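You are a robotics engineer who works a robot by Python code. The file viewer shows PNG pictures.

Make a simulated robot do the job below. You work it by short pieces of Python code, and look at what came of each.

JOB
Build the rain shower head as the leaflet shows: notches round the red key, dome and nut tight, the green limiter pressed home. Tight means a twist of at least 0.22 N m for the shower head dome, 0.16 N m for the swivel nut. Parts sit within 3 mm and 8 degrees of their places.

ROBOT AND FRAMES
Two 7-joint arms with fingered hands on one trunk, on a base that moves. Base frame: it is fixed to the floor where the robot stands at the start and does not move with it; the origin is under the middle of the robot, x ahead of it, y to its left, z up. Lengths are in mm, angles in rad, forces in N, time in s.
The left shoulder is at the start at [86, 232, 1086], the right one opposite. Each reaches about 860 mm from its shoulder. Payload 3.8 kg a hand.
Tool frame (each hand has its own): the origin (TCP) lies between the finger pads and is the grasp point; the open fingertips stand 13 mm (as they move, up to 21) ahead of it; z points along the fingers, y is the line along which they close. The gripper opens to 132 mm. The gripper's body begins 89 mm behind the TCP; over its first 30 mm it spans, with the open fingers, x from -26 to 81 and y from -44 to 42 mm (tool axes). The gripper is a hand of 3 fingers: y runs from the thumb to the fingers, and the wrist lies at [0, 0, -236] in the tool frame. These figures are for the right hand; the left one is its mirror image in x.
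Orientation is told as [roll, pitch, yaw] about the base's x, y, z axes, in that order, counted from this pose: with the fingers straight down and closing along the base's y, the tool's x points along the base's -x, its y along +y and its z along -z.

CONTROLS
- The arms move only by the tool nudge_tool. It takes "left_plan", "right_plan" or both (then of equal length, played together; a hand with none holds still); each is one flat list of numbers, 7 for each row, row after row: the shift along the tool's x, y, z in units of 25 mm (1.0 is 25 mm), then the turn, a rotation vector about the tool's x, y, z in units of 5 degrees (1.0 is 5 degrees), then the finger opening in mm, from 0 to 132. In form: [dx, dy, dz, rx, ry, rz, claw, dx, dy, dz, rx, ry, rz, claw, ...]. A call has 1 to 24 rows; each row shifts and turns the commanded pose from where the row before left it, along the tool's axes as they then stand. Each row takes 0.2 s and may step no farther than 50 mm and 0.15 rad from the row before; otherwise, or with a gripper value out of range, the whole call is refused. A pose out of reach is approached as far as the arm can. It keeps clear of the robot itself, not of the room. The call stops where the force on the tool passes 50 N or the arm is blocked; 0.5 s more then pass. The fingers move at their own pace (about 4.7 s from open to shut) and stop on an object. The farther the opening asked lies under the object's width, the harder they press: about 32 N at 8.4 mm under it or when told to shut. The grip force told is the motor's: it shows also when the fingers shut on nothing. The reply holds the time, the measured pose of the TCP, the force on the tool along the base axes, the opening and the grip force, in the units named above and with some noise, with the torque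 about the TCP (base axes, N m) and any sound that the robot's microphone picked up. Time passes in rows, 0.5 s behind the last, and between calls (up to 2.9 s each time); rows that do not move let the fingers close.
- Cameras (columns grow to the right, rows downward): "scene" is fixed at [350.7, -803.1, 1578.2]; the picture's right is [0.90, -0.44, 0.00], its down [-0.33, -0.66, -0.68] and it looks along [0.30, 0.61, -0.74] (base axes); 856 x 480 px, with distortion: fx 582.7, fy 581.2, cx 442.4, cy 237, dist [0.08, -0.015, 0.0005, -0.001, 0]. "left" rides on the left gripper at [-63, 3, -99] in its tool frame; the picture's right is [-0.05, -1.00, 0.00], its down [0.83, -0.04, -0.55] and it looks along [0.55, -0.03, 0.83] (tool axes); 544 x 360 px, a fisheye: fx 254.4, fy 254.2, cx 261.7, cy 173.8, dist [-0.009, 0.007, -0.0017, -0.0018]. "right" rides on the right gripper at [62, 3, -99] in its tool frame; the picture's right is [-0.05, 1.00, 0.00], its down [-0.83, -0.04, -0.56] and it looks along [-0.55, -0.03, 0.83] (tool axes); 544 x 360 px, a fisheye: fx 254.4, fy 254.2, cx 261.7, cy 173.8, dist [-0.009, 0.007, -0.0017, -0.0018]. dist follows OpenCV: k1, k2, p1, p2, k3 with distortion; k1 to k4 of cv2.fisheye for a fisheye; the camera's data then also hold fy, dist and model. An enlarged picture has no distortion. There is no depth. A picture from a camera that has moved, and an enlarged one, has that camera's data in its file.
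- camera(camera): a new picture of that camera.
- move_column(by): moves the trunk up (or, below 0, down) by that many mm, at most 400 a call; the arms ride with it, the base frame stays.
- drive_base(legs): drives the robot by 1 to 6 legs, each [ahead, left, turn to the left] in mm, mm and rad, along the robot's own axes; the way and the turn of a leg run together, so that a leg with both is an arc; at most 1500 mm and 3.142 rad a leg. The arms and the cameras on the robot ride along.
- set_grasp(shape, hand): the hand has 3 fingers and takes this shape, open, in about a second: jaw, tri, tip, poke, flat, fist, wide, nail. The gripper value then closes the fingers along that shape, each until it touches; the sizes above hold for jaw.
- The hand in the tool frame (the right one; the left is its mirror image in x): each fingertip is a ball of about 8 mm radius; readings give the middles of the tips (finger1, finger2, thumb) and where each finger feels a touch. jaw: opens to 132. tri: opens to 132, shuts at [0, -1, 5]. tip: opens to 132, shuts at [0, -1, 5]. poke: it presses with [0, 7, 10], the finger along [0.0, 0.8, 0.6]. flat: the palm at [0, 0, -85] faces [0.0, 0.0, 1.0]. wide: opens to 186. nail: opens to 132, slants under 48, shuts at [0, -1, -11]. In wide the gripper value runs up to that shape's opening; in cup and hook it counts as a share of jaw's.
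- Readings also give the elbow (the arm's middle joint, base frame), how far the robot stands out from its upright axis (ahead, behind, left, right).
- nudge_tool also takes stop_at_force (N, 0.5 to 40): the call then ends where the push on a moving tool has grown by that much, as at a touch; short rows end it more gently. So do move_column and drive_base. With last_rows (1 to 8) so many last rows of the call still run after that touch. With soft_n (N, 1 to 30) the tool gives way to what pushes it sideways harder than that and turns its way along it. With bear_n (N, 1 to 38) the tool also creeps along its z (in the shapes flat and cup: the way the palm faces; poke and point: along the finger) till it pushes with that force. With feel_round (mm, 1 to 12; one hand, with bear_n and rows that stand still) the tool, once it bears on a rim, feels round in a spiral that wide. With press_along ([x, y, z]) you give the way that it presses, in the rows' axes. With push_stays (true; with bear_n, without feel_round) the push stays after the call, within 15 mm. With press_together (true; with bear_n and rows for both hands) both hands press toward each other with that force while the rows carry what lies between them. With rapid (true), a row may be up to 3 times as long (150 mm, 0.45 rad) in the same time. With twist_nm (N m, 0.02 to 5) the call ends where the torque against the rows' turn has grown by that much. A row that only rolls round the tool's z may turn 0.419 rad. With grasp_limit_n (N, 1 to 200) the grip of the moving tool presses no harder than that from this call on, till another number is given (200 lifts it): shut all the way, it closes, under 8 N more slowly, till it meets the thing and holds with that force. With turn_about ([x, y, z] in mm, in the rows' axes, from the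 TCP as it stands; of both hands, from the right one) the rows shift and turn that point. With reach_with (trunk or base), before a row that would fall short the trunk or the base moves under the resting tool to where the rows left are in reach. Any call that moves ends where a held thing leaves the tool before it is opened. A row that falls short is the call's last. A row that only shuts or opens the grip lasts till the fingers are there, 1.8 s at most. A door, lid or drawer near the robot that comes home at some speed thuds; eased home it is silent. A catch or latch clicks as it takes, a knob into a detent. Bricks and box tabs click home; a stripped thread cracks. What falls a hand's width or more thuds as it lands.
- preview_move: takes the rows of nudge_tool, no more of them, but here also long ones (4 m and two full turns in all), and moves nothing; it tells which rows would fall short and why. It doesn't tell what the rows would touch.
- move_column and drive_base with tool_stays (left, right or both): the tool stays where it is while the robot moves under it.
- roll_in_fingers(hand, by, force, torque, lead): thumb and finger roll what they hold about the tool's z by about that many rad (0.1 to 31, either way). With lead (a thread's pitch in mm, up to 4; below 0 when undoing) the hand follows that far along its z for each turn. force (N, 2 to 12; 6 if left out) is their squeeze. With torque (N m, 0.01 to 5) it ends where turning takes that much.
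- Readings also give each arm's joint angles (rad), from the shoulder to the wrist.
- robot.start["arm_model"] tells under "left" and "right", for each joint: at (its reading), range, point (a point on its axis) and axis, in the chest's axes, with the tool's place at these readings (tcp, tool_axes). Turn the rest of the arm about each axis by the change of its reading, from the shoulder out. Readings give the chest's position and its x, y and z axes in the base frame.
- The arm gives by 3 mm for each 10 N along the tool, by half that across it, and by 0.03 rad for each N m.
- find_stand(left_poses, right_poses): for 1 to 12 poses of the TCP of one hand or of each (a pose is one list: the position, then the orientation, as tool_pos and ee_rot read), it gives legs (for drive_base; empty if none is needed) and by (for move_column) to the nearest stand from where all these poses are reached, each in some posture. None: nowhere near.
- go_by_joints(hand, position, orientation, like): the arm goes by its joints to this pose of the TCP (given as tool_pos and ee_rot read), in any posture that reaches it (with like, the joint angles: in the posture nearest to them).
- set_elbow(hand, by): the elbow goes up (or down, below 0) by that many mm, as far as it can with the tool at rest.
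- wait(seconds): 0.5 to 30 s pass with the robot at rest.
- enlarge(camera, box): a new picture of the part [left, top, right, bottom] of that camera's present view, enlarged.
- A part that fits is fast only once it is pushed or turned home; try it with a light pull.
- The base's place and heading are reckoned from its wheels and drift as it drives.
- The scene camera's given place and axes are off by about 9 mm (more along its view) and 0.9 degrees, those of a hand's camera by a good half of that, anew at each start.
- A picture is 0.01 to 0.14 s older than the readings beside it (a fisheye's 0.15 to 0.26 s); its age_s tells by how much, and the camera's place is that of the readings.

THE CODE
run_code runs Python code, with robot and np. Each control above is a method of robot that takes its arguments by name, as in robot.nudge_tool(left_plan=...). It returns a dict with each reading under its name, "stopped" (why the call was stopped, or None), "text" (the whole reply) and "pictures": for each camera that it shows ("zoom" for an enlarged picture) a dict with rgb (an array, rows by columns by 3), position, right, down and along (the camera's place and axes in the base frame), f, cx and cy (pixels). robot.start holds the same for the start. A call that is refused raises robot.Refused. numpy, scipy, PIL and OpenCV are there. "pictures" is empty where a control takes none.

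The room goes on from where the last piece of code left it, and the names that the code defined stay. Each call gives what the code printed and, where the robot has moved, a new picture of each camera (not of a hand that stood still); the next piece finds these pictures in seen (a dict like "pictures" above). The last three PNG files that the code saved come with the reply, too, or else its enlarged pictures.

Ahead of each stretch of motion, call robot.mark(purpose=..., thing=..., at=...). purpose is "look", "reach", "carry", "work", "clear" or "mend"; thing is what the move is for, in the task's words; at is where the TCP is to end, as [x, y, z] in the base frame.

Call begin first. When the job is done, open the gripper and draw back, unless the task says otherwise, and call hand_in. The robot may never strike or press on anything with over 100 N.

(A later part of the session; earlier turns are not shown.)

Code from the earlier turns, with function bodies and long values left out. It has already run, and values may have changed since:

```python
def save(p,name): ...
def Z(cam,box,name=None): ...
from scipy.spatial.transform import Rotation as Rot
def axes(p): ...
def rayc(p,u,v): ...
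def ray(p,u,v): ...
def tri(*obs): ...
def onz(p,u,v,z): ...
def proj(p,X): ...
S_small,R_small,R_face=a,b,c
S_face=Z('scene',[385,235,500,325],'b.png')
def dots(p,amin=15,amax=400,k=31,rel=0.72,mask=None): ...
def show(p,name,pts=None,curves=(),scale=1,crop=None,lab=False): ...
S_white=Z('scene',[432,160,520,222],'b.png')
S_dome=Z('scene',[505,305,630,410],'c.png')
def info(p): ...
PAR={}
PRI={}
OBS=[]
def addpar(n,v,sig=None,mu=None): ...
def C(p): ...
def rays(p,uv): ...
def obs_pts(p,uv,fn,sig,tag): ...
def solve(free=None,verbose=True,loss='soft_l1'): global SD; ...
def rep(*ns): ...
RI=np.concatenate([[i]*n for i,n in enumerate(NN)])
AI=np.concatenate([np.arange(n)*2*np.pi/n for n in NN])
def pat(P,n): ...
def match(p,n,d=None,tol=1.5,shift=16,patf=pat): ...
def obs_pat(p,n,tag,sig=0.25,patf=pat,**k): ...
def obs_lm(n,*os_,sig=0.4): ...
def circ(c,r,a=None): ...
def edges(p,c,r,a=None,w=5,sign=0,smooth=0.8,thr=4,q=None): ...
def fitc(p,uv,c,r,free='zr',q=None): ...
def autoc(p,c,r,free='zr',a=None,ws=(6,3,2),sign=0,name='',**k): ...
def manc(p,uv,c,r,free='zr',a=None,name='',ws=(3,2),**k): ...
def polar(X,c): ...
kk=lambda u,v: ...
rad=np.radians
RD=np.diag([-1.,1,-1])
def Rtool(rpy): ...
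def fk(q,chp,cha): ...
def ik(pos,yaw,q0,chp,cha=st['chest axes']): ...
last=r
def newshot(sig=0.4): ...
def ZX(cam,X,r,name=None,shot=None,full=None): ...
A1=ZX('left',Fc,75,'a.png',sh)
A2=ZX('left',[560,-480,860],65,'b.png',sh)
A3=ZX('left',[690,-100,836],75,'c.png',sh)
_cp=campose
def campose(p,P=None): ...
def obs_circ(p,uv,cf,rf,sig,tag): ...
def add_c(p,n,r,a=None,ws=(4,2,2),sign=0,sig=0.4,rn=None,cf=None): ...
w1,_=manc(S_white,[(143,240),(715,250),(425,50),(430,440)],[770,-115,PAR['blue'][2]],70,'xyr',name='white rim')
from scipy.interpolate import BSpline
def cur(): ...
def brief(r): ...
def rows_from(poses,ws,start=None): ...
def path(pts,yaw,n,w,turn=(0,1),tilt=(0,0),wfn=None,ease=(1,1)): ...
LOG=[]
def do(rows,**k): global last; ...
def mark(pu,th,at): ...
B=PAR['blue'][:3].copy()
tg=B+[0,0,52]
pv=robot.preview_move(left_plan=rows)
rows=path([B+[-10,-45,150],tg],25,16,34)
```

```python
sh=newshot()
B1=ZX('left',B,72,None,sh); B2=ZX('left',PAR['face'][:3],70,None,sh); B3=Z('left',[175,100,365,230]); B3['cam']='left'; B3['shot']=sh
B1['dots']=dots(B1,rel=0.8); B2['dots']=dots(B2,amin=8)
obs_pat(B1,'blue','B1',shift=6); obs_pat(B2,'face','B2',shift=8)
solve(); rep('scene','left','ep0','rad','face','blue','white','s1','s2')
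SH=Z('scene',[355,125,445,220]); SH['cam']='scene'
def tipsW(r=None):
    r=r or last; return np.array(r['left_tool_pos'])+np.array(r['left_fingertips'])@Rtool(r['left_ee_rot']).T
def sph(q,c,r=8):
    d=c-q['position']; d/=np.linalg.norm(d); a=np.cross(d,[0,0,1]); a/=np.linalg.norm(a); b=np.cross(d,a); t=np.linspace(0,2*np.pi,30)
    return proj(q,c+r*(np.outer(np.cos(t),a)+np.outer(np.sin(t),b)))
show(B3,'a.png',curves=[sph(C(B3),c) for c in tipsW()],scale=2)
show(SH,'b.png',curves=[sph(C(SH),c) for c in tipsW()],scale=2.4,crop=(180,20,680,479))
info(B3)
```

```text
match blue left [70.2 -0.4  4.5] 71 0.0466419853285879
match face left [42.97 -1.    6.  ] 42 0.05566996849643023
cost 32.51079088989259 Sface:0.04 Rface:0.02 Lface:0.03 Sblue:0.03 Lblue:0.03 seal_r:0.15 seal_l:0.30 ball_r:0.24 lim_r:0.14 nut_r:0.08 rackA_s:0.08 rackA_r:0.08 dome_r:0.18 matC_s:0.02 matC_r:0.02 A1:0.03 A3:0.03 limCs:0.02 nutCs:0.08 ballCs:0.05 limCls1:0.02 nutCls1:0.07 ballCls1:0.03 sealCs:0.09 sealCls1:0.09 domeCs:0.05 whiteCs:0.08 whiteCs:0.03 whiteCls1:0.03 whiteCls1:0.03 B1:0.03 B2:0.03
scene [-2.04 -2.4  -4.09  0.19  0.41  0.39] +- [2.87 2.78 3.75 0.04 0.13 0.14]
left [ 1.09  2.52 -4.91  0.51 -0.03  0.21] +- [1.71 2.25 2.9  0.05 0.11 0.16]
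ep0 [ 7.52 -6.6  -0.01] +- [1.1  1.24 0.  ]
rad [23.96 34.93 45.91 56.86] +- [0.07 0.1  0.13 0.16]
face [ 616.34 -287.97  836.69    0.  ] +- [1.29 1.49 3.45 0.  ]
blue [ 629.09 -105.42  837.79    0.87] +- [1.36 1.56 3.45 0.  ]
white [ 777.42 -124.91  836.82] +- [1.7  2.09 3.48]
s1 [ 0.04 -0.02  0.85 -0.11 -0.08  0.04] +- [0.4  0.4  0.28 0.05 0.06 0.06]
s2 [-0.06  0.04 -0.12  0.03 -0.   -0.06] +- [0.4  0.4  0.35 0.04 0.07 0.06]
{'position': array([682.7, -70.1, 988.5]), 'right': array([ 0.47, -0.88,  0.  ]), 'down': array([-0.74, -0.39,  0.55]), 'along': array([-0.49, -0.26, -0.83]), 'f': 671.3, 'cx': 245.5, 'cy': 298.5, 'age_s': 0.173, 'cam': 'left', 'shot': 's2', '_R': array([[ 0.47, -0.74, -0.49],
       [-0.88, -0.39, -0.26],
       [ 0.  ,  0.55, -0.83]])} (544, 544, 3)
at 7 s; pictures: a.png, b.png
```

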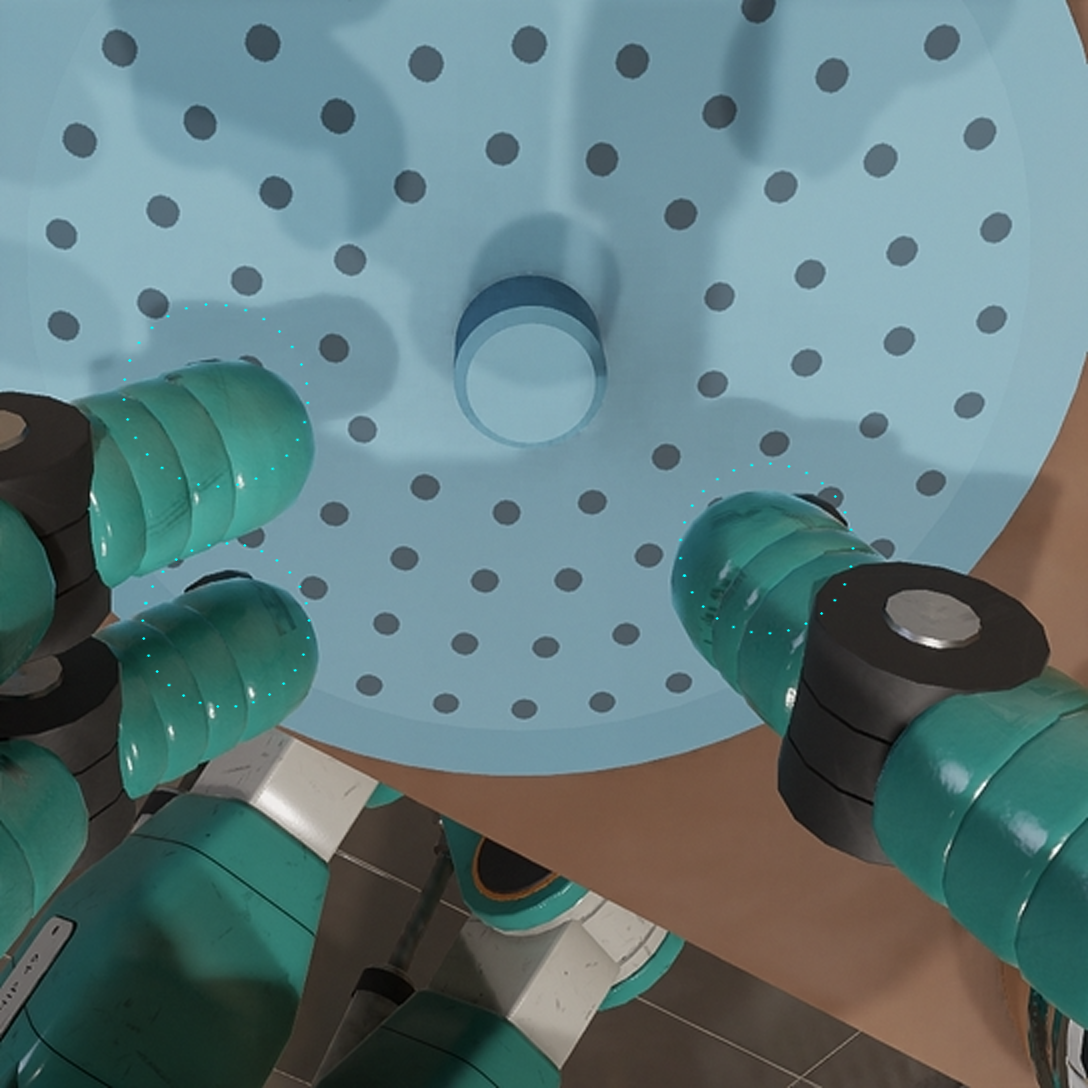

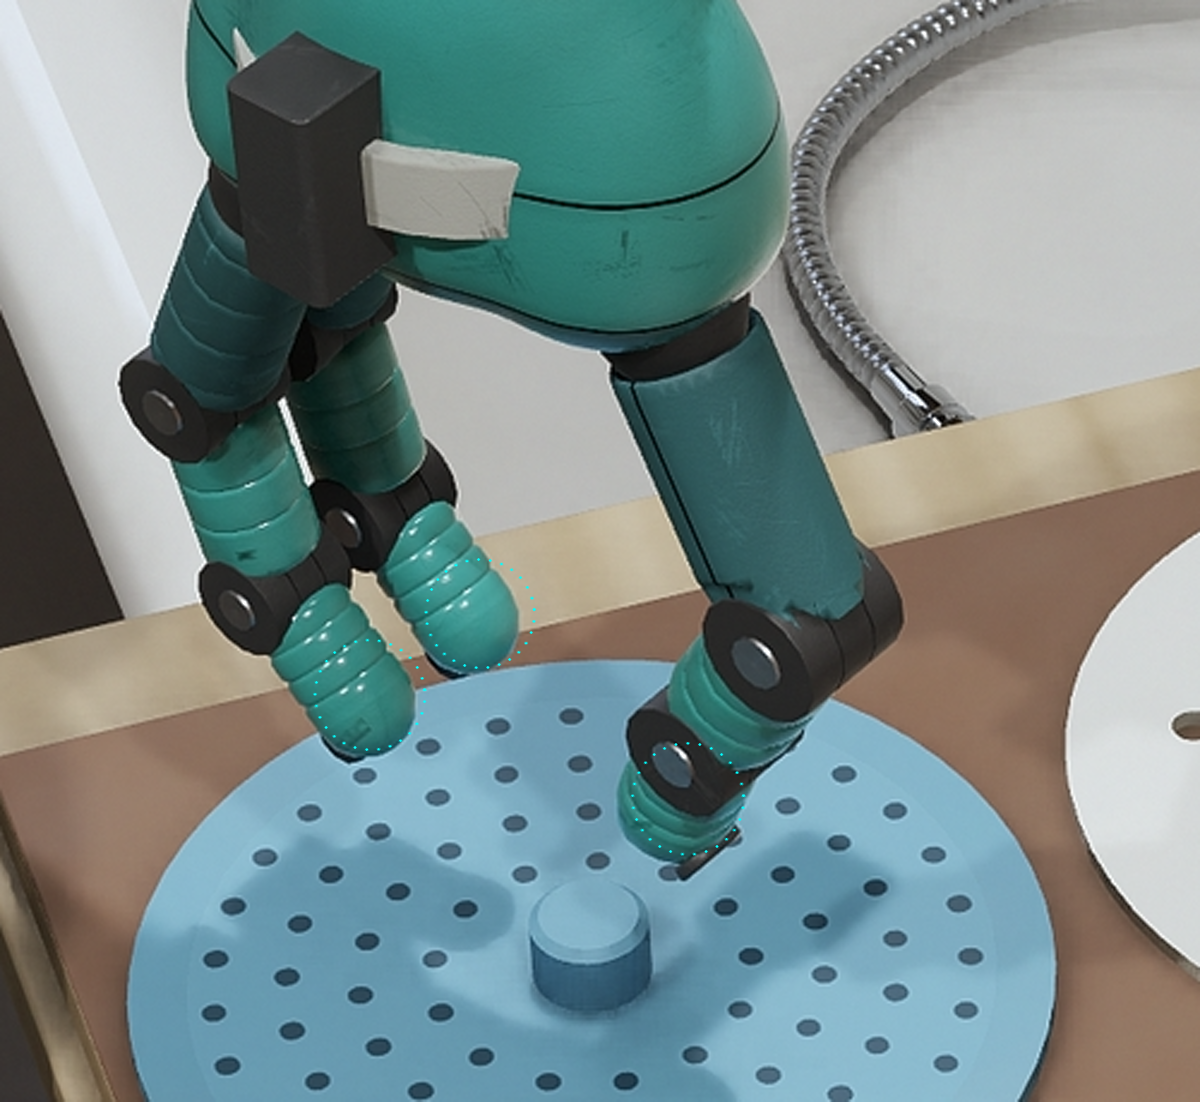

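```python
def info(p): print({k:v for k,v in p.items() if k not in('rgb','dots','_R')},p['rgb'].shape)
def un_(uv,s,o=(0,0)): return (np.array(uv,float)+.5)/s-.5+o
T0=tipsW()
obs_pts(B3,un_([(228,448),(247,652),(755,574)],2),lambda P:T0,0.7,'tipL')
obs_pts(SH,un_([(465,618),(361,703),(673,806)],2.4,(180,20)),lambda P:T0,0.7,'tipS')
solve(); rep('scene','left','ep0','rad','face','blue','white','s1','s2')
PRI['rad']=(np.array([24,35,46,57.]),np.array(0.05))
solve(); rep('scene','left','ep0','rad','face','blue','white','s1','s2')
show(B3,'a.png',curves=[sph(C(B3),c) for c in tipsW()],scale=2,crop=(0,120,544,420))
show(SH,'b.png',curves=[sph(C(SH),c) for c in tipsW()],scale=4,crop=(250,200,570,450))
```

```text
cost 40.64706739604727 Sface:0.04 Rface:0.02 Lface:0.03 Sblue:0.03 Lblue:0.03 seal_r:0.16 seal_l:0.31 ball_r:0.25 lim_r:0.14 nut_r:0.08 rackA_s:0.08 rackA_r:0.08 dome_r:0.18 matC_s:0.02 matC_r:0.02 A1:0.03 A3:0.03 limCs:0.02 nutCs:0.08 ballCs:0.05 limCls1:0.03 nutCls1:0.07 ballCls1:0.03 sealCs:0.09 sealCls1:0.09 domeCs:0.05 whiteCs:0.08 whiteCs:0.04 whiteCls1:0.03 whiteCls1:0.03 B1:0.03 B2:0.03 tipL:0.79 tipS:0.29
scene [ 2.45 -2.82 -7.41  0.2   0.36  0.35] +- [1.78 1.02 1.84 0.04 0.08 0.09]
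left [ 0.53  0.12 -6.81  0.53  0.02  0.17] +- [0.56 0.5  0.66 0.05 0.07 0.09]
ep0 [ 6.28 -5.37 -0.01] +- [0.67 0.88 0.  ]
rad [24.08 35.12 46.15 57.16] +- [0.05 0.06 0.07 0.09]
face [ 619.07 -287.31  835.51    0.  ] +- [0.44 0.43 0.5  0.  ]
blue [ 631.65 -103.78  836.63    0.87] +- [0.33 0.38 0.49 0.  ]
white [ 780.78 -123.21  835.66] +- [0.56 0.76 0.71]
s1 [-0.04  0.18  0.96 -0.08 -0.06  0.06] +- [0.39 0.38 0.28 0.04 0.06 0.06]
s2 [ 0.21 -0.03 -0.61  0.05 -0.02 -0.05] +- [0.38 0.37 0.28 0.04 0.07 0.06]
cost 42.4160698991277 Sface:0.05 Rface:0.02 Lface:0.03 Sblue:0.03 Lblue:0.03 seal_r:0.16 seal_l:0.32 ball_r:0.25 lim_r:0.14 nut_r:0.08 rackA_s:0.08 rackA_r:0.08 dome_r:0.18 matC_s:0.02 matC_r:0.02 A1:0.03 A3:0.03 limCs:0.02 nutCs:0.08 ballCs:0.05 limCls1:0.03 nutCls1:0.07 ballCls1:0.03 sealCs:0.09 sealCls1:0.09 domeCs:0.05 whiteCs:0.08 whiteCs:0.03 whiteCls1:0.03 whiteCls1:0.03 B1:0.03 B2:0.03 tipL:0.86 tipS:0.33
scene [ 1.34 -3.08 -4.61  0.2   0.36  0.35] +- [1.68 1.01 1.05 0.04 0.08 0.09]
left [ 0.16  0.2  -6.09  0.52  0.02  0.17] +- [0.53 0.5  0.53 0.05 0.07 0.09]
ep0 [ 6.88 -6.   -0.01] +- [0.58 0.81 0.  ]
rad [24.01 35.02 46.03 57.01] +- [0.03 0.03 0.03 0.03]
face [ 618.85 -286.94  835.7     0.  ] +- [0.43 0.38 0.49 0.  ]
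blue [ 631.41 -103.88  836.81    0.87] +- [0.31 0.38 0.48 0.  ]
white [ 780.15 -123.27  835.84] +- [0.45 0.76 0.7 ]
s1 [ 0.04  0.51  0.87 -0.08 -0.07  0.05] +- [0.38 0.33 0.28 0.04 0.06 0.06]
s2 [ 0.4  -0.29 -0.35  0.03 -0.03 -0.05] +- [0.36 0.35 0.24 0.04 0.07 0.06]
at 7 s; pictures: a.png, b.png
```

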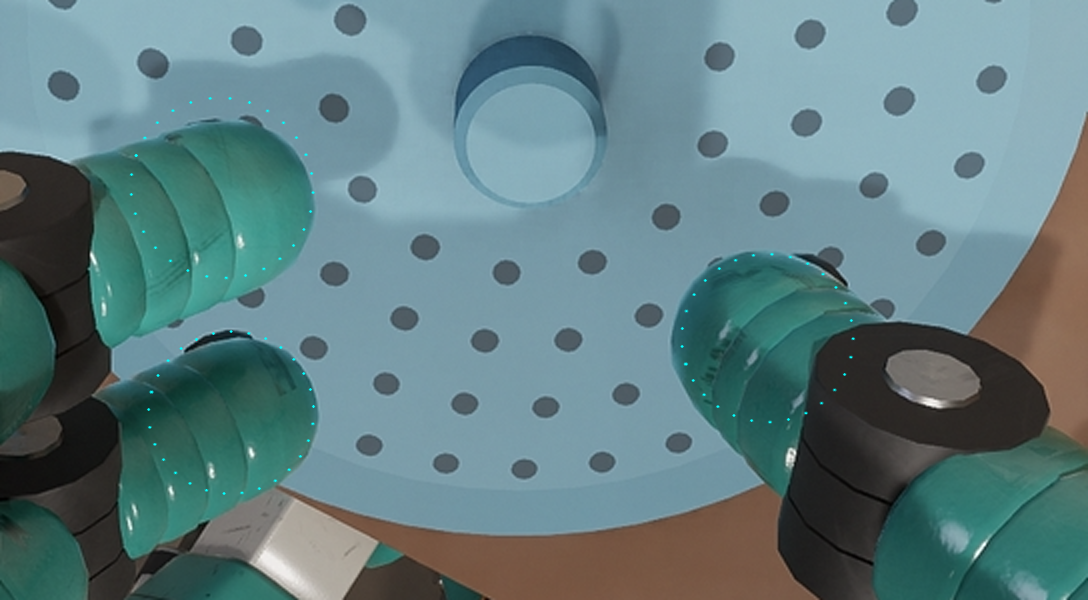

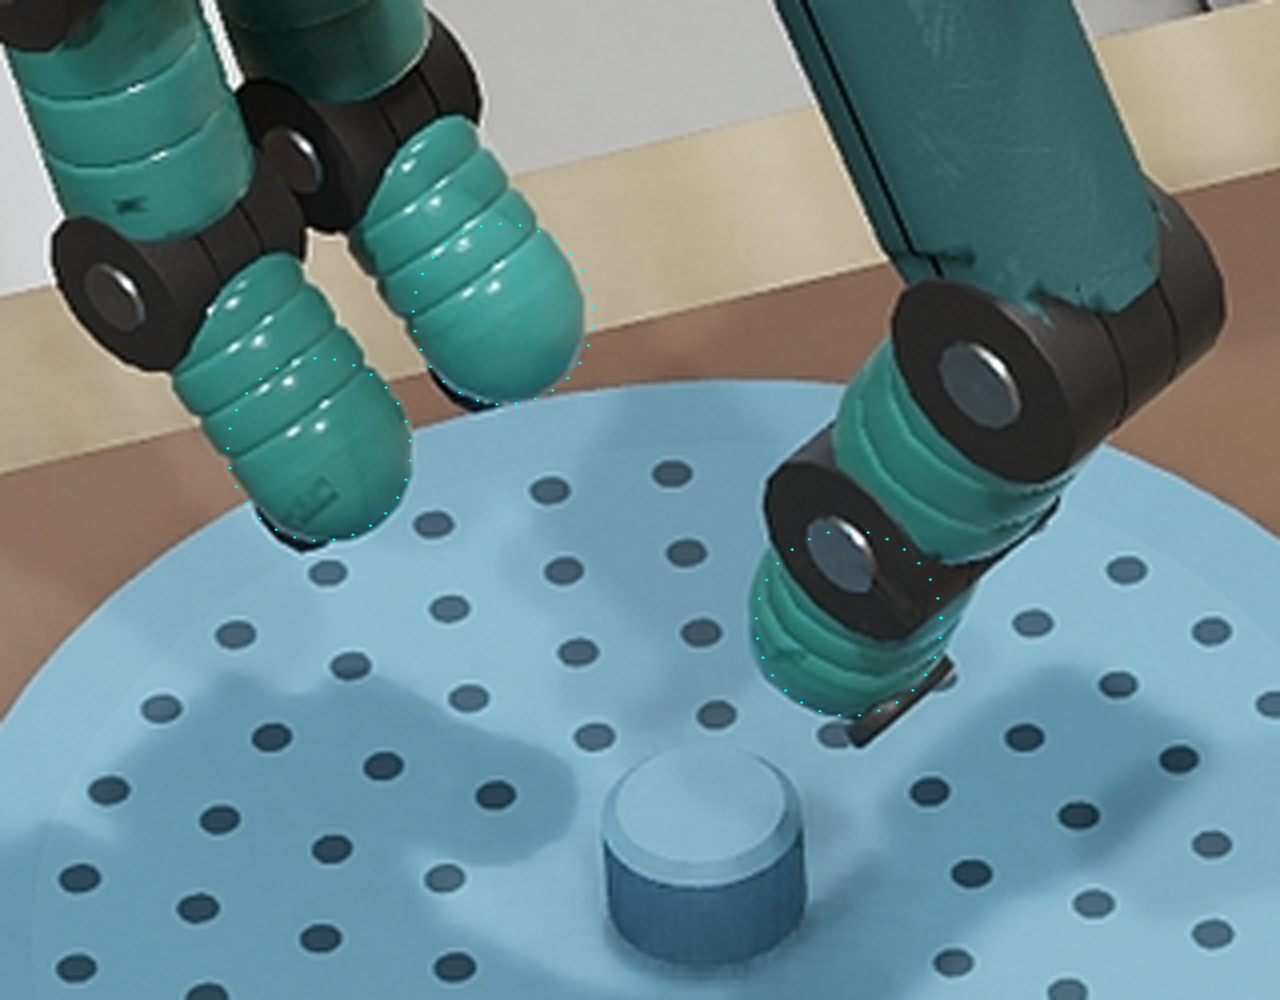

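```python
B=PAR['blue'][:3].copy(); Rg=Rtool([0,0,rad(25)])
tg=B-Rg@[0.3,1.6,0]+[0,0,14]; print(tg)
mark('reach','blue nozzle mat',tg)
rows=path([tg+[0,0,16],tg],25,10,30)
do(rows,stop_at_force=3)
sh=newshot(); B4=Z('left',[175,100,365,230]); B4['cam']='left'; B4['shot']=sh
SH=Z('scene',[355,165,445,245]); SH['cam']='scene'
show(B4,'a.png',curves=[sph(C(B4),c) for c in tipsW()]+[proj(C(B4),circ(B+[0,0,12],7.5))],scale=2,crop=(0,120,544,420))
show(SH,'b.png',curves=[sph(C(SH),c) for c in tipsW()],scale=3,crop=(250,100,600,350))
```

```text
[ 632.36 -105.2   850.81]
len 39 maxstep 6.1 mm 0.001 rad
t 9.0 pos [631.6, -105.8, 849.7] rot [ 0.23  0.17 24.92] F [0.1, 0.0, 4.2] T [0.06, 0.0, -0.03] w 29.8 gf 0.0 stop: None
  tips [[-12.4, 23.5, 5.4], [11.3, 22.7, 5.2], [-0.7, -24.3, 4.7]] q [2.199, 1.883, -1.815, 2.342, -1.449, 1.314, 0.157] chest [197.6, -280.5, 1069.8] {'left_touch': [[-11.9, 22.1, 15.6], [10.8, 21.4, 14.4], None], "left joints allow a turn about the tool's z of": [3.142, -2.793]}
at 9 s; pictures: scene, left, a.png, b.png
```

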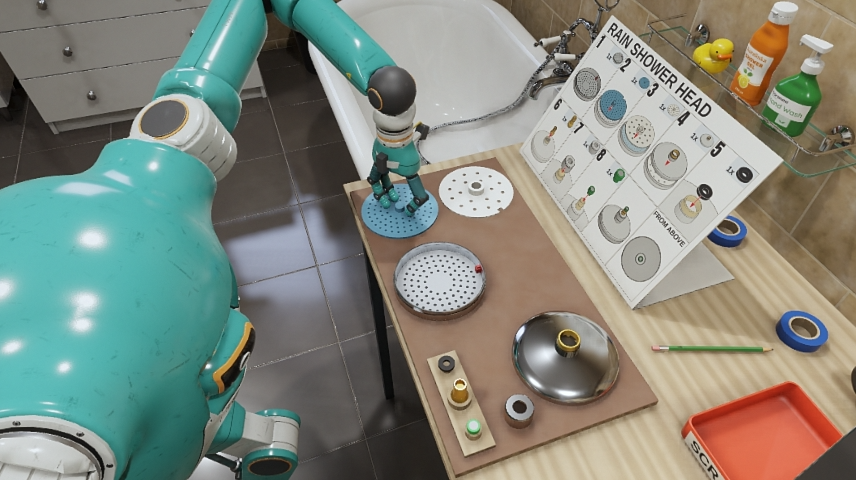

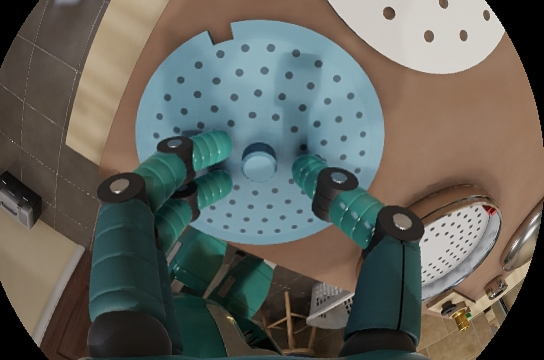

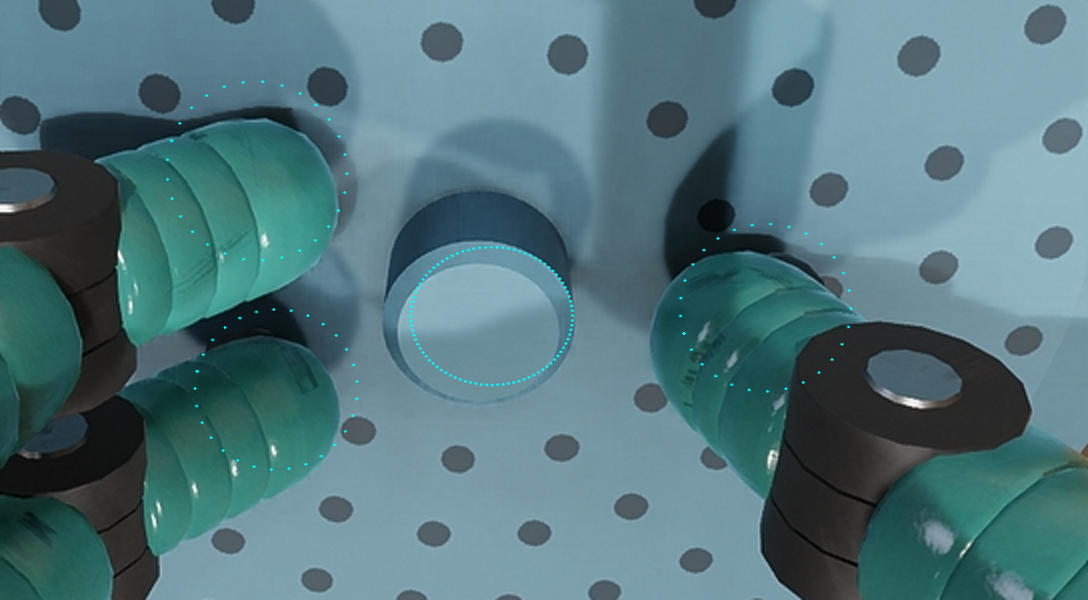

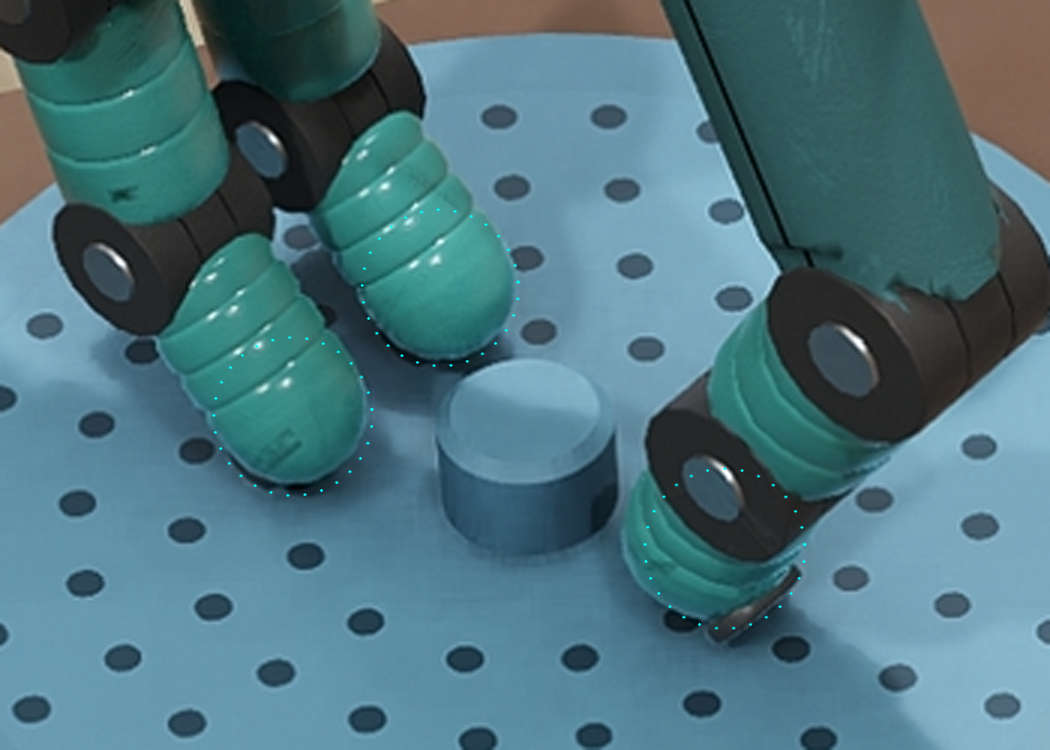

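```python
CMD=[np.array([631.5,-106.2,849.6]),Rtool(rad([0.23,0.13,24.98]))]
def cur(): return CMD[0].copy(),CMD[1].copy()
def meas(r=None): r=r or last; return np.array(r['left_tool_pos'],float),Rtool(r['left_ee_rot'])
def rpy_of(R): return Rot.from_matrix(R@RD).as_euler('xyz')
def path(pts,yaw,n,w,turn=(0,1),tilt=(0,0)):
    p0,R0_=cur(); rpy0=rpy_of(R0_); cp=np.array([p0]+[np.array(p,float) for p in pts]); k=min(2,len(cp)-1)
    sp=BSpline(np.r_[[0]*k,np.linspace(0,1,len(cp)-k+1),[1]*k],cp,k); X=sp(np.linspace(0,1,600))
    L=np.r_[0,np.cumsum(np.linalg.norm(np.diff(X,axis=0),axis=1)+1e-9)]
    t=np.arange(1,n+1)/n; s=(1-np.cos(np.pi*t))/2
    y0=rpy0[2]; j7=last['left_joint angles'][6]; y0+=2*np.pi*np.round((j7-y0)/2/np.pi); rpy0[2]=y0
    rpy1=np.array([rad(tilt[0]),rad(tilt[1]),y0 if yaw is None else rad(yaw)])
    u=np.clip((t-turn[0])/(turn[1]-turn[0]),0,1); u=0.6*u+0.4*(1-np.cos(np.pi*u))/2
    global POSES
    POSES=poses=[(np.array([np.interp(si*L[-1],L,X[:,j]) for j in range(3)]),Rtool(rpy0+(rpy1-rpy0)*ui)) for si,ui in zip(s,u)]
    rows=rows_from(poses,[w]*n if np.isscalar(w) else w); A=np.array(rows).reshape(-1,7)
    print('len %.0f maxstep %.1f mm %.3f rad'%(L[-1],np.linalg.norm(A[:,:3],axis=1).max()*25,rad(np.linalg.norm(A[:,3:6],axis=1).max()*5)))
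    return rows
def do(rows,**k):
    global last
    last=robot.nudge_tool(left_plan=[float(x) for x in rows],**k); LOG.append({a:b for a,b in last.items() if a!='pictures'}); brief(last)
    for a in np.array(rows,float).reshape(-1,7):
        CMD[0]=CMD[0]+CMD[1]@a[:3]*25; CMD[1]=CMD[1]@Rot.from_rotvec(rad(a[3:6]*5)).as_matrix()
    p,R=meas(); print('  meas-cmd',p-CMD[0],np.degrees(Rot.from_matrix(R@CMD[1].T).as_rotvec()))
    if last['stopped'] or 'bear_n' in k or 'soft_n' in k: CMD[:]=[p,R]
    seen.update(last['pictures'])
    return last
mark('reach','blue nozzle mat',CMD[0]+[0,0,1])
do([0,0,-1/25,0,0,0,30]+[0,0,0,0,0,0,0]*2,grasp_limit_n=14)
B4=Z('left',[175,100,365,230],'a.png'); SH=Z('scene',[355,165,445,245],'b.png')
```

```text
t 10.8 pos [631.6, -105.9, 849.7] rot [ 0.23  0.17 24.92] F [-0.3, 0.2, 0.2] T [0.03, 0.01, 0.01] w 7.9 gf 13.9 stop: None
  tips [[-11.8, 10.3, 4.8], [12.2, 10.2, 4.7], [0.1, -14.5, 3.7]] q [2.199, 1.883, -1.813, 2.342, -1.449, 1.314, 0.157] chest [197.7, -280.5, 1069.8] {'left_mean force': [-0.2, -0.72, 0.36], 'left_touch': [[-8.1, 8.5, 7.4], [6.8, 6.4, 5.1], [-0.7, -6.8, 3.7]], 'right_mean force': [-0.52, -0.26, 0.21], "left joints allow a turn about the tool's z of": [3.142, -2.793]}
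  meas-cmd [ 0.1  0.3 -0.9] [-0.02  0.04 -0.06]
at 11 s; pictures: scene, left, a.png, b.png
```

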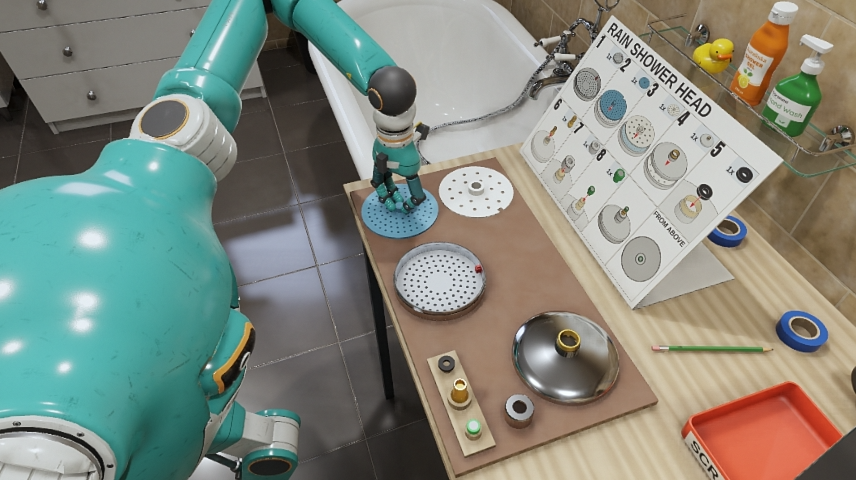

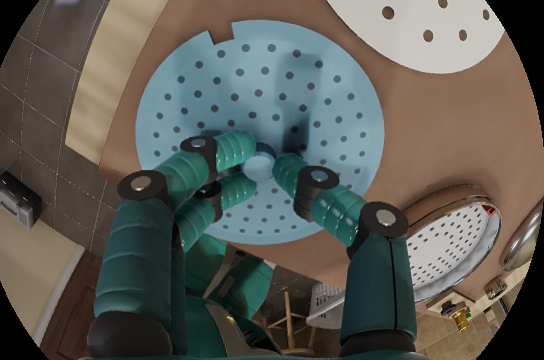

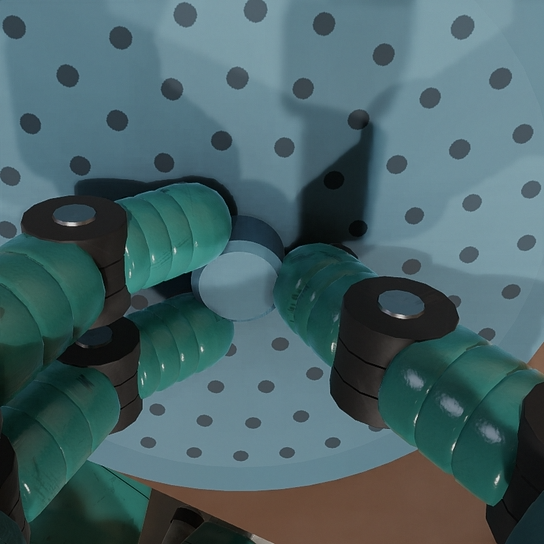

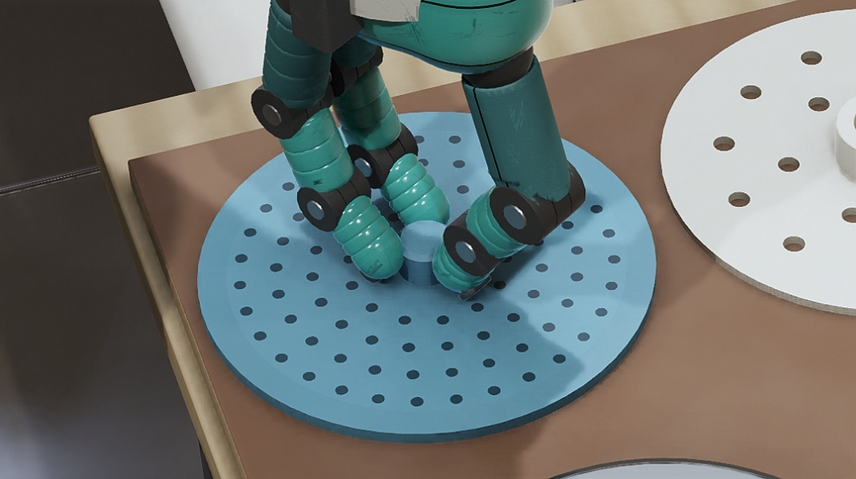

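```python
sh=newshot(1.0)
B5=ZX('left',B,72,None,sh); B6=ZX('left',PAR['face'][:3],70,None,sh); B5['dots']=dots(B5,rel=0.8); B6['dots']=dots(B6,amin=8)
addpar('blue2',PAR['blue'].copy())
obs_pat(B5,'blue2','B5',shift=4); obs_pat(B6,'face','B6',shift=6); SH['cam']='scene'; SH['dots']=dots(SH,rel=0.8); obs_pat(SH,'blue2','S5',shift=3)
solve(verbose=False); rep('left','face','blue','blue2','s1','s2',sh)
CMD[0][2]=849.7
p,R=meas(); held=R.T@(PAR['blue2'][:3]-PAR[sh][:3]-p); print('held',held)
yaw1=np.degrees(rpy_of(R)[2]-PAR['blue2'][3]); print(yaw1)
tg=PAR['face'][:3]+[0,0,29]-Rtool([0,0,rad(yaw1)])@held; print(tg)
mark('carry','blue nozzle mat',tg)
do(path([CMD[0]+[0,0,25],CMD[0]+[0,-10,52],tg+[0,20,22],tg],yaw1,13,0,turn=(0.15,0.95)))
```

```text
match blue2 left [51.6  2.3 -0.5] 54 0.05743334105852394
match face left [49.12  3.1   0.3 ] 49 0.055957085692262994
match blue2 scene [56.09  0.5   0.5 ] 56 0.05944062608619314
left [ 0.26  0.15 -6.13  0.53  0.07  0.12] +- [0.51 0.49 0.52 0.04 0.06 0.09]
face [ 618.84 -287.    835.78    0.  ] +- [0.42 0.38 0.49 0.  ]
blue [ 631.37 -103.94  836.85    0.87] +- [0.31 0.38 0.48 0.  ]
blue2 [ 631.33 -104.26  836.81    0.87] +- [0.32 0.4  0.5  0.  ]
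s1 [ 0.01  0.61  0.94 -0.07 -0.07 -0.01] +- [0.38 0.33 0.27 0.04 0.05 0.05]
s2 [ 0.26 -0.26 -0.32  0.03 -0.01 -0.11] +- [0.34 0.33 0.23 0.04 0.07 0.05]
s4 [ 1.49 -0.47 -0.44 -0.03 -0.06  0.13] +- [0.38 0.38 0.26 0.06 0.06 0.05]
held [ 0.67  2.6  12.46]
-24.6809807630228
[ 618.36 -289.64  877.23]
len 226 maxstep 27.2 mm 0.102 rad
t 13.8 pos [618.2, -289.3, 879.5] rot [ -0.34  -0.11 -24.69] F [-0.2, -0.2, -0.3] T [-0.02, 0.0, -0.04] w 7.9 gf 14.0 stop: None
  tips [[-11.8, 10.3, 4.8], [12.2, 10.2, 4.7], [0.3, -13.0, 3.6]] q [2.321, 1.281, -1.742, 2.149, -1.321, 1.279, -0.3] chest [197.8, -280.3, 1070.0] {'left_touch': [[-7.9, 8.4, 4.6], [6.8, 5.6, 5.4], [-0.5, -7.4, 4.4]], "left joints allow a turn about the tool's z of": [2.618, -3.316]}
  meas-cmd [-0.16  0.34  2.27] [-0.36  0.04 -0.01]
at 14 s; pictures: scene, left, 052_zoom.png, 053_zoom.png
```

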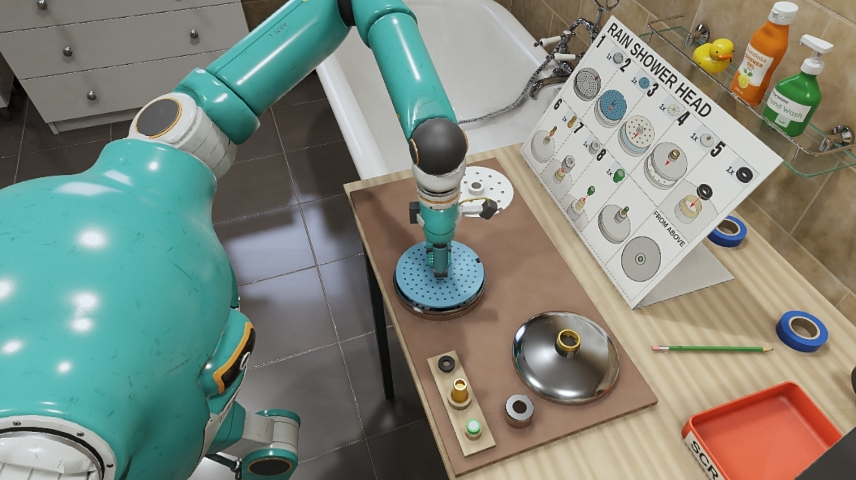

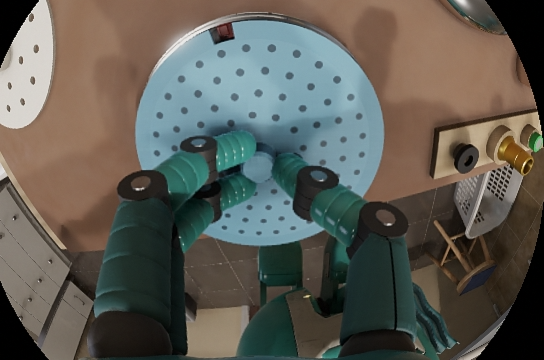

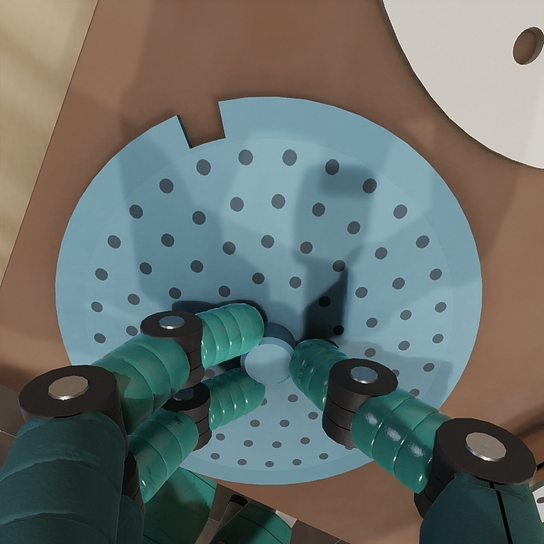

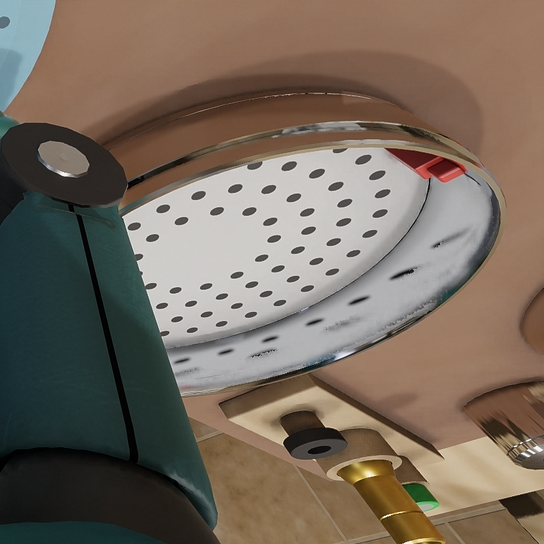

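```python
def pose6(q,X): return X@Rot.from_euler('zxy',[q[5],q[3],q[4]]).as_matrix().T+q[:3]
def pat6(P,n):
    a=AI+P['ph'][RI]; r=P['rad'][RI]; return pose6(P[n],np.c_[r*np.cos(a),r*np.sin(a),0*a])
Fc=PAR['face'][:3].copy()
f2,_=manc(S_face,[(410,34),(200,143),(640,160)],Fc+[0,0,16],73,name='ring top out',a=np.arange(-10,150,4),ws=(2,1.5))
sh=newshot(1.5); p,R=meas(); addpar('bh',[*(p+R@held),0,0,0])
H1=ZX('left',PAR['bh'][:3],60,None,sh); H2=ZX('left',PAR['white'],70,None,sh); H3=Z('left',[440,120,544,185]); H3.update(cam='left',shot=sh); H4=Z('left',[160,5,300,70]); H4.update(cam='left',shot=sh)
HS=ZX('scene',Fc+[0,0,20],85)
H1['dots']=dots(H1,rel=0.8); HS['dots']=dots(HS,rel=0.8)
n0=len(OBS)
obs_pat(H1,'bh','H1',shift=3,patf=pat6); obs_pat(HS,'bh','HS',shift=3,patf=pat6)
solve(['bh',sh],verbose=False); rep('bh',sh); print('off',PAR['bh'][:3]-Fc)
show(H4,'a.png',curves=[proj(C(H4),circ(f2[:3],f2[3],np.arange(0,360,2)))],scale=1.6)
show(H3,'b.png',curves=[proj(C(H3),circ(PAR[n],PAR['r_'+n][0],np.arange(0,360,15))) for n in ('seal','ball','lim')],scale=1.6)
show(HS,'c.png',curves=[proj(C(HS),circ(f2[:3],f2[3],np.arange(0,360,3)))],scale=1.5)
```

```text
ring top out [ 618.84 -287.    854.21   72.87] med err 0.00 40
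match bh left [41.82 -0.9   0.5 ] 56 0.059110690089010265
match bh scene [68.34  0.5   1.9 ] 72 0.04163048643447649
bh [ 618.92 -287.53  865.14   -0.58    0.61   -0.12] +- [0.2  0.38 0.52 0.09 0.08 0.05]
s5 [ 0.57 -0.33  0.89  0.02 -0.    0.1 ] +- [0.24 0.41 0.54 0.08 0.08 0.05]
off [ 0.07 -0.53 29.37]
at 14 s; pictures: a.png, b.png, c.png
```

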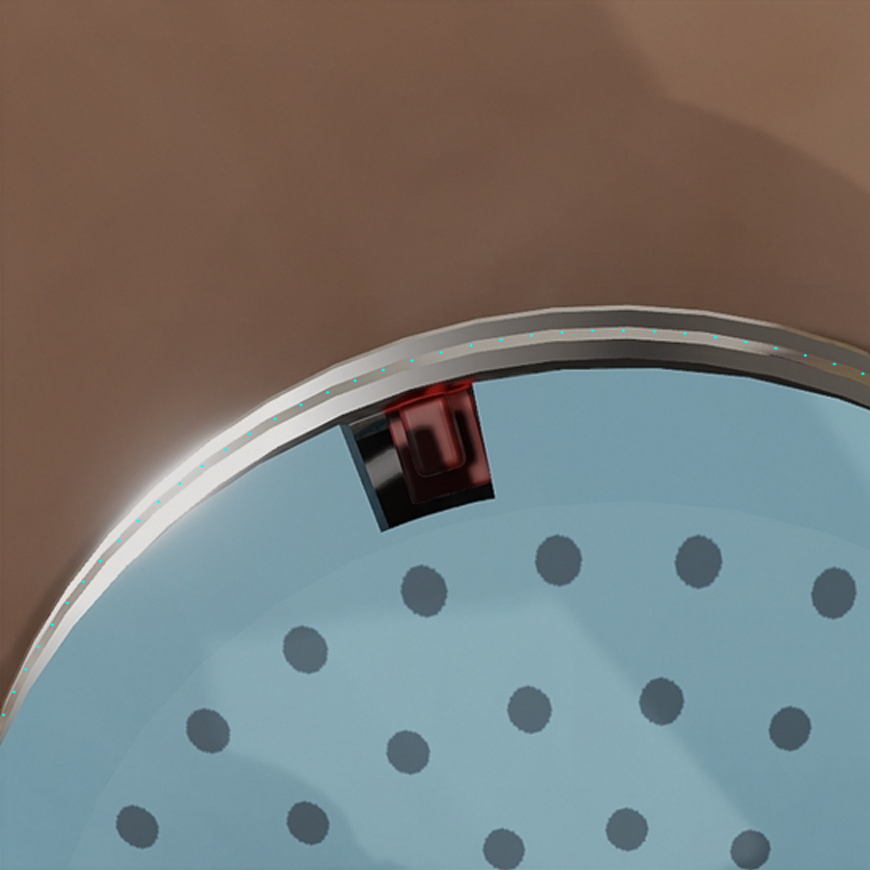

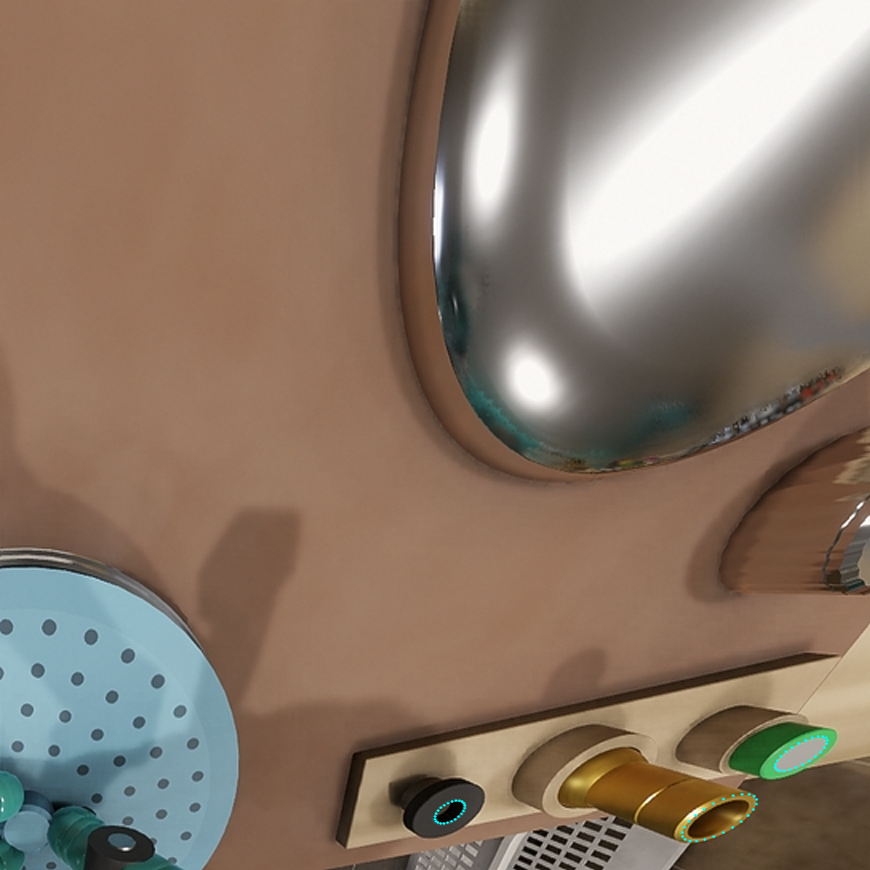

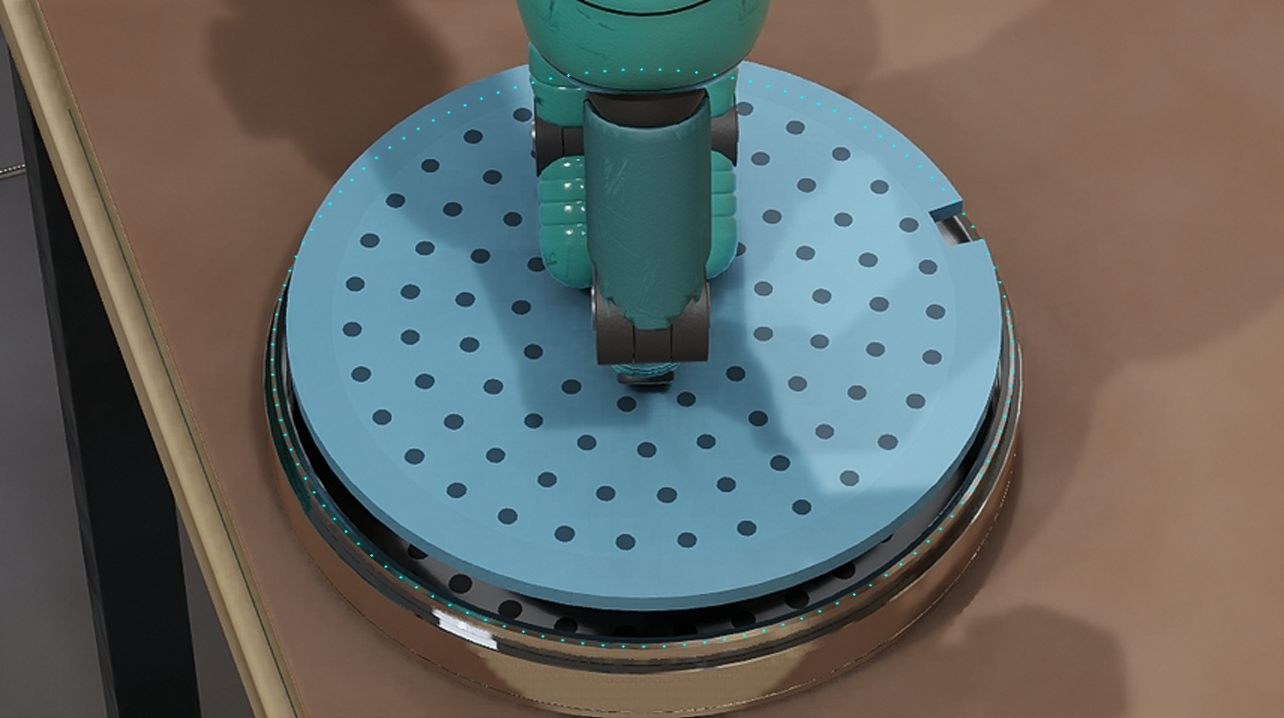

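```python
add_c(H3,'lim',6,ws=(2,1.5)); add_c(H3,'seal',5,ws=(2,1.5)); add_c(H2,'white',70,a=np.arange(100,200,3),ws=(4,2,2))
solve(['bh',sh],verbose=False); rep('bh',sh); print('off',PAR['bh'][:3]-Fc)
solve(verbose=False); rep('left','face','bh','s1','s2','s4',sh); Fc=PAR['face'][:3].copy(); print('off',PAR['bh'][:3]-Fc)
```

```text
lim left [ 541.29 -533.68  860.55    5.97] med err 0.01 72
    off [-0.37  0.04]
seal left [ 554.55 -433.33  854.62    4.8 ] med err 0.02 70
    off [0.06 0.38]
white left [ 779.43 -124.24  835.75   69.11] med err 0.02 34
    off [-0.77 -1.16]
bh [ 618.8  -287.73  865.45   -0.53    0.64   -0.07] +- [0.04 0.07 0.09 0.07 0.08 0.04]
s5 [ 0.39 -0.71  1.32  0.13 -0.06  0.16] +- [0.15 0.12 0.08 0.03 0.06 0.02]
off [-0.04 -0.73 29.67]
left [ 0.27  0.18 -6.18  0.52  0.07  0.09] +- [0.51 0.48 0.52 0.04 0.06 0.09]
face [ 618.8  -286.98  835.76    0.  ] +- [0.42 0.38 0.49 0.  ]
bh [ 618.77 -287.71  865.43   -0.54    0.64   -0.08] +- [0.42 0.4  0.51 0.08 0.08 0.04]
s1 [-0.    0.66  0.88 -0.09 -0.06 -0.04] +- [0.38 0.32 0.26 0.04 0.05 0.04]
s2 [ 0.26 -0.27 -0.4   0.02 -0.02 -0.14] +- [0.34 0.33 0.23 0.04 0.06 0.04]
s4 [ 1.48 -0.47 -0.52 -0.04 -0.06  0.09] +- [0.37 0.38 0.25 0.05 0.06 0.05]
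s5 [ 0.37 -0.68  1.21  0.1  -0.05  0.12] +- [0.35 0.36 0.24 0.05 0.07 0.05]
off [-0.03 -0.73 29.67]
at 14 s; pictures: none, as the robot has not moved
```

```python
tg=CMD[0]+[0.03,0.7,-26.3]
mark('carry','blue nozzle mat',tg)
do(path([CMD[0]+[0.03,0.7,-2],CMD[0]+[0.03,0.7,-6],tg],None,12,0),stop_at_force=4)
def chk_blue(n,z0):
    global H1,HS,H4
    sh=newshot(1.5); addpar(n,[*(Fc+[0,0,z0]),0,0,0])
    H1=ZX('left',PAR[n][:3],60,None,sh); H3=Z('left',[440,120,544,185]); H3.update(cam='left',shot=sh); H4=Z('left',[160,5,300,70],'a.png'); HS=ZX('scene',Fc+[0,0,10],85,'b.png')
    H1['dots']=dots(H1,rel=0.8); HS['dots']=dots(HS,rel=0.8)
    obs_pat(H1,n,'H1',shift=3,patf=pat6); obs_pat(HS,n,'HS',shift=3,patf=pat6)
    solve([n,sh],verbose=False)
    add_c(H3,'lim',6,ws=(3,1.5))
    solve([n,sh],verbose=False); rep(n,sh); print('off',PAR[n][:3]-Fc)
p,R=meas(); chk_blue('bh2',(p+R@held)[2]-Fc[2])
```

```text
len 26 maxstep 3.4 mm 0.000 rad
t 16.4 pos [618.4, -289.3, 854.1] rot [  0.23  -0.34 -24.47] F [0.0, 0.2, 2.3] T [0.04, 0.0, 0.03] w 8.0 gf 14.2 stop: None
  tips [[-11.8, 10.3, 4.8], [12.2, 10.2, 4.7], [0.3, -13.0, 3.6]] q [2.292, 1.257, -1.785, 2.157, -1.381, 1.23, -0.272] chest [197.7, -280.4, 1069.6] {'left_touch': [[-8.6, 7.9, 6.8], [6.9, 6.5, 4.5], [0.2, -7.5, 3.8]], "left joints allow a turn about the tool's z of": [2.618, -3.316]}
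  meas-cmd [ 0.01 -0.36  3.17] [ 0.07 -0.41  0.22]
match bh2 left [50.02  0.5   0.5 ] 51 0.06888485716391982
match bh2 scene [66.94  1.2   1.9 ] 72 0.04682179075147929
Traceback (most recent call last):
  File "code16", line 20, in add_c
    y,uv=autoc(p,cf(PAR),PAR[rn][0],'xyr',a=a,ws=ws,sign=sign,name=n+' '+p['cam']); print('    off',y[:2]-cf(PAR)[:2])
         ~~~~~^^^^^^^^^^^^^^^^^^^^^^^^^^^^^^^^^^^^^^^^^^^^^^^^^^^^^^^^^^^^^^^^^^^^
  File "code9", line 29, in autoc
    uv=edges(p,y[:3],y[3],a,w,sign,**k); y,e=fitc(p,uv,y[:3],y[3],free)
                                             ~~~~^^^^^^^^^^^^^^^^^^^^^^
  File "code9", line 21, in fitc
    q=q or C(p); D=rays(p,uv)@axes(q).T; o=q['position']; x0=np.array([*c,r],float); ii=['xyzr'.index(k) for k in free]
                   ~~~~^^^^^^
  File "code8", line 22, in rays
    def rays(p,uv): return np.array([rayc(p,u,v) for u,v in np.atleast_2d(uv)[:,:2]])
                                                     ^^^
ValueError: not enough values to unpack (expected 2, got 0)
at 16 s; pictures: scene, left, a.png, b.png
```

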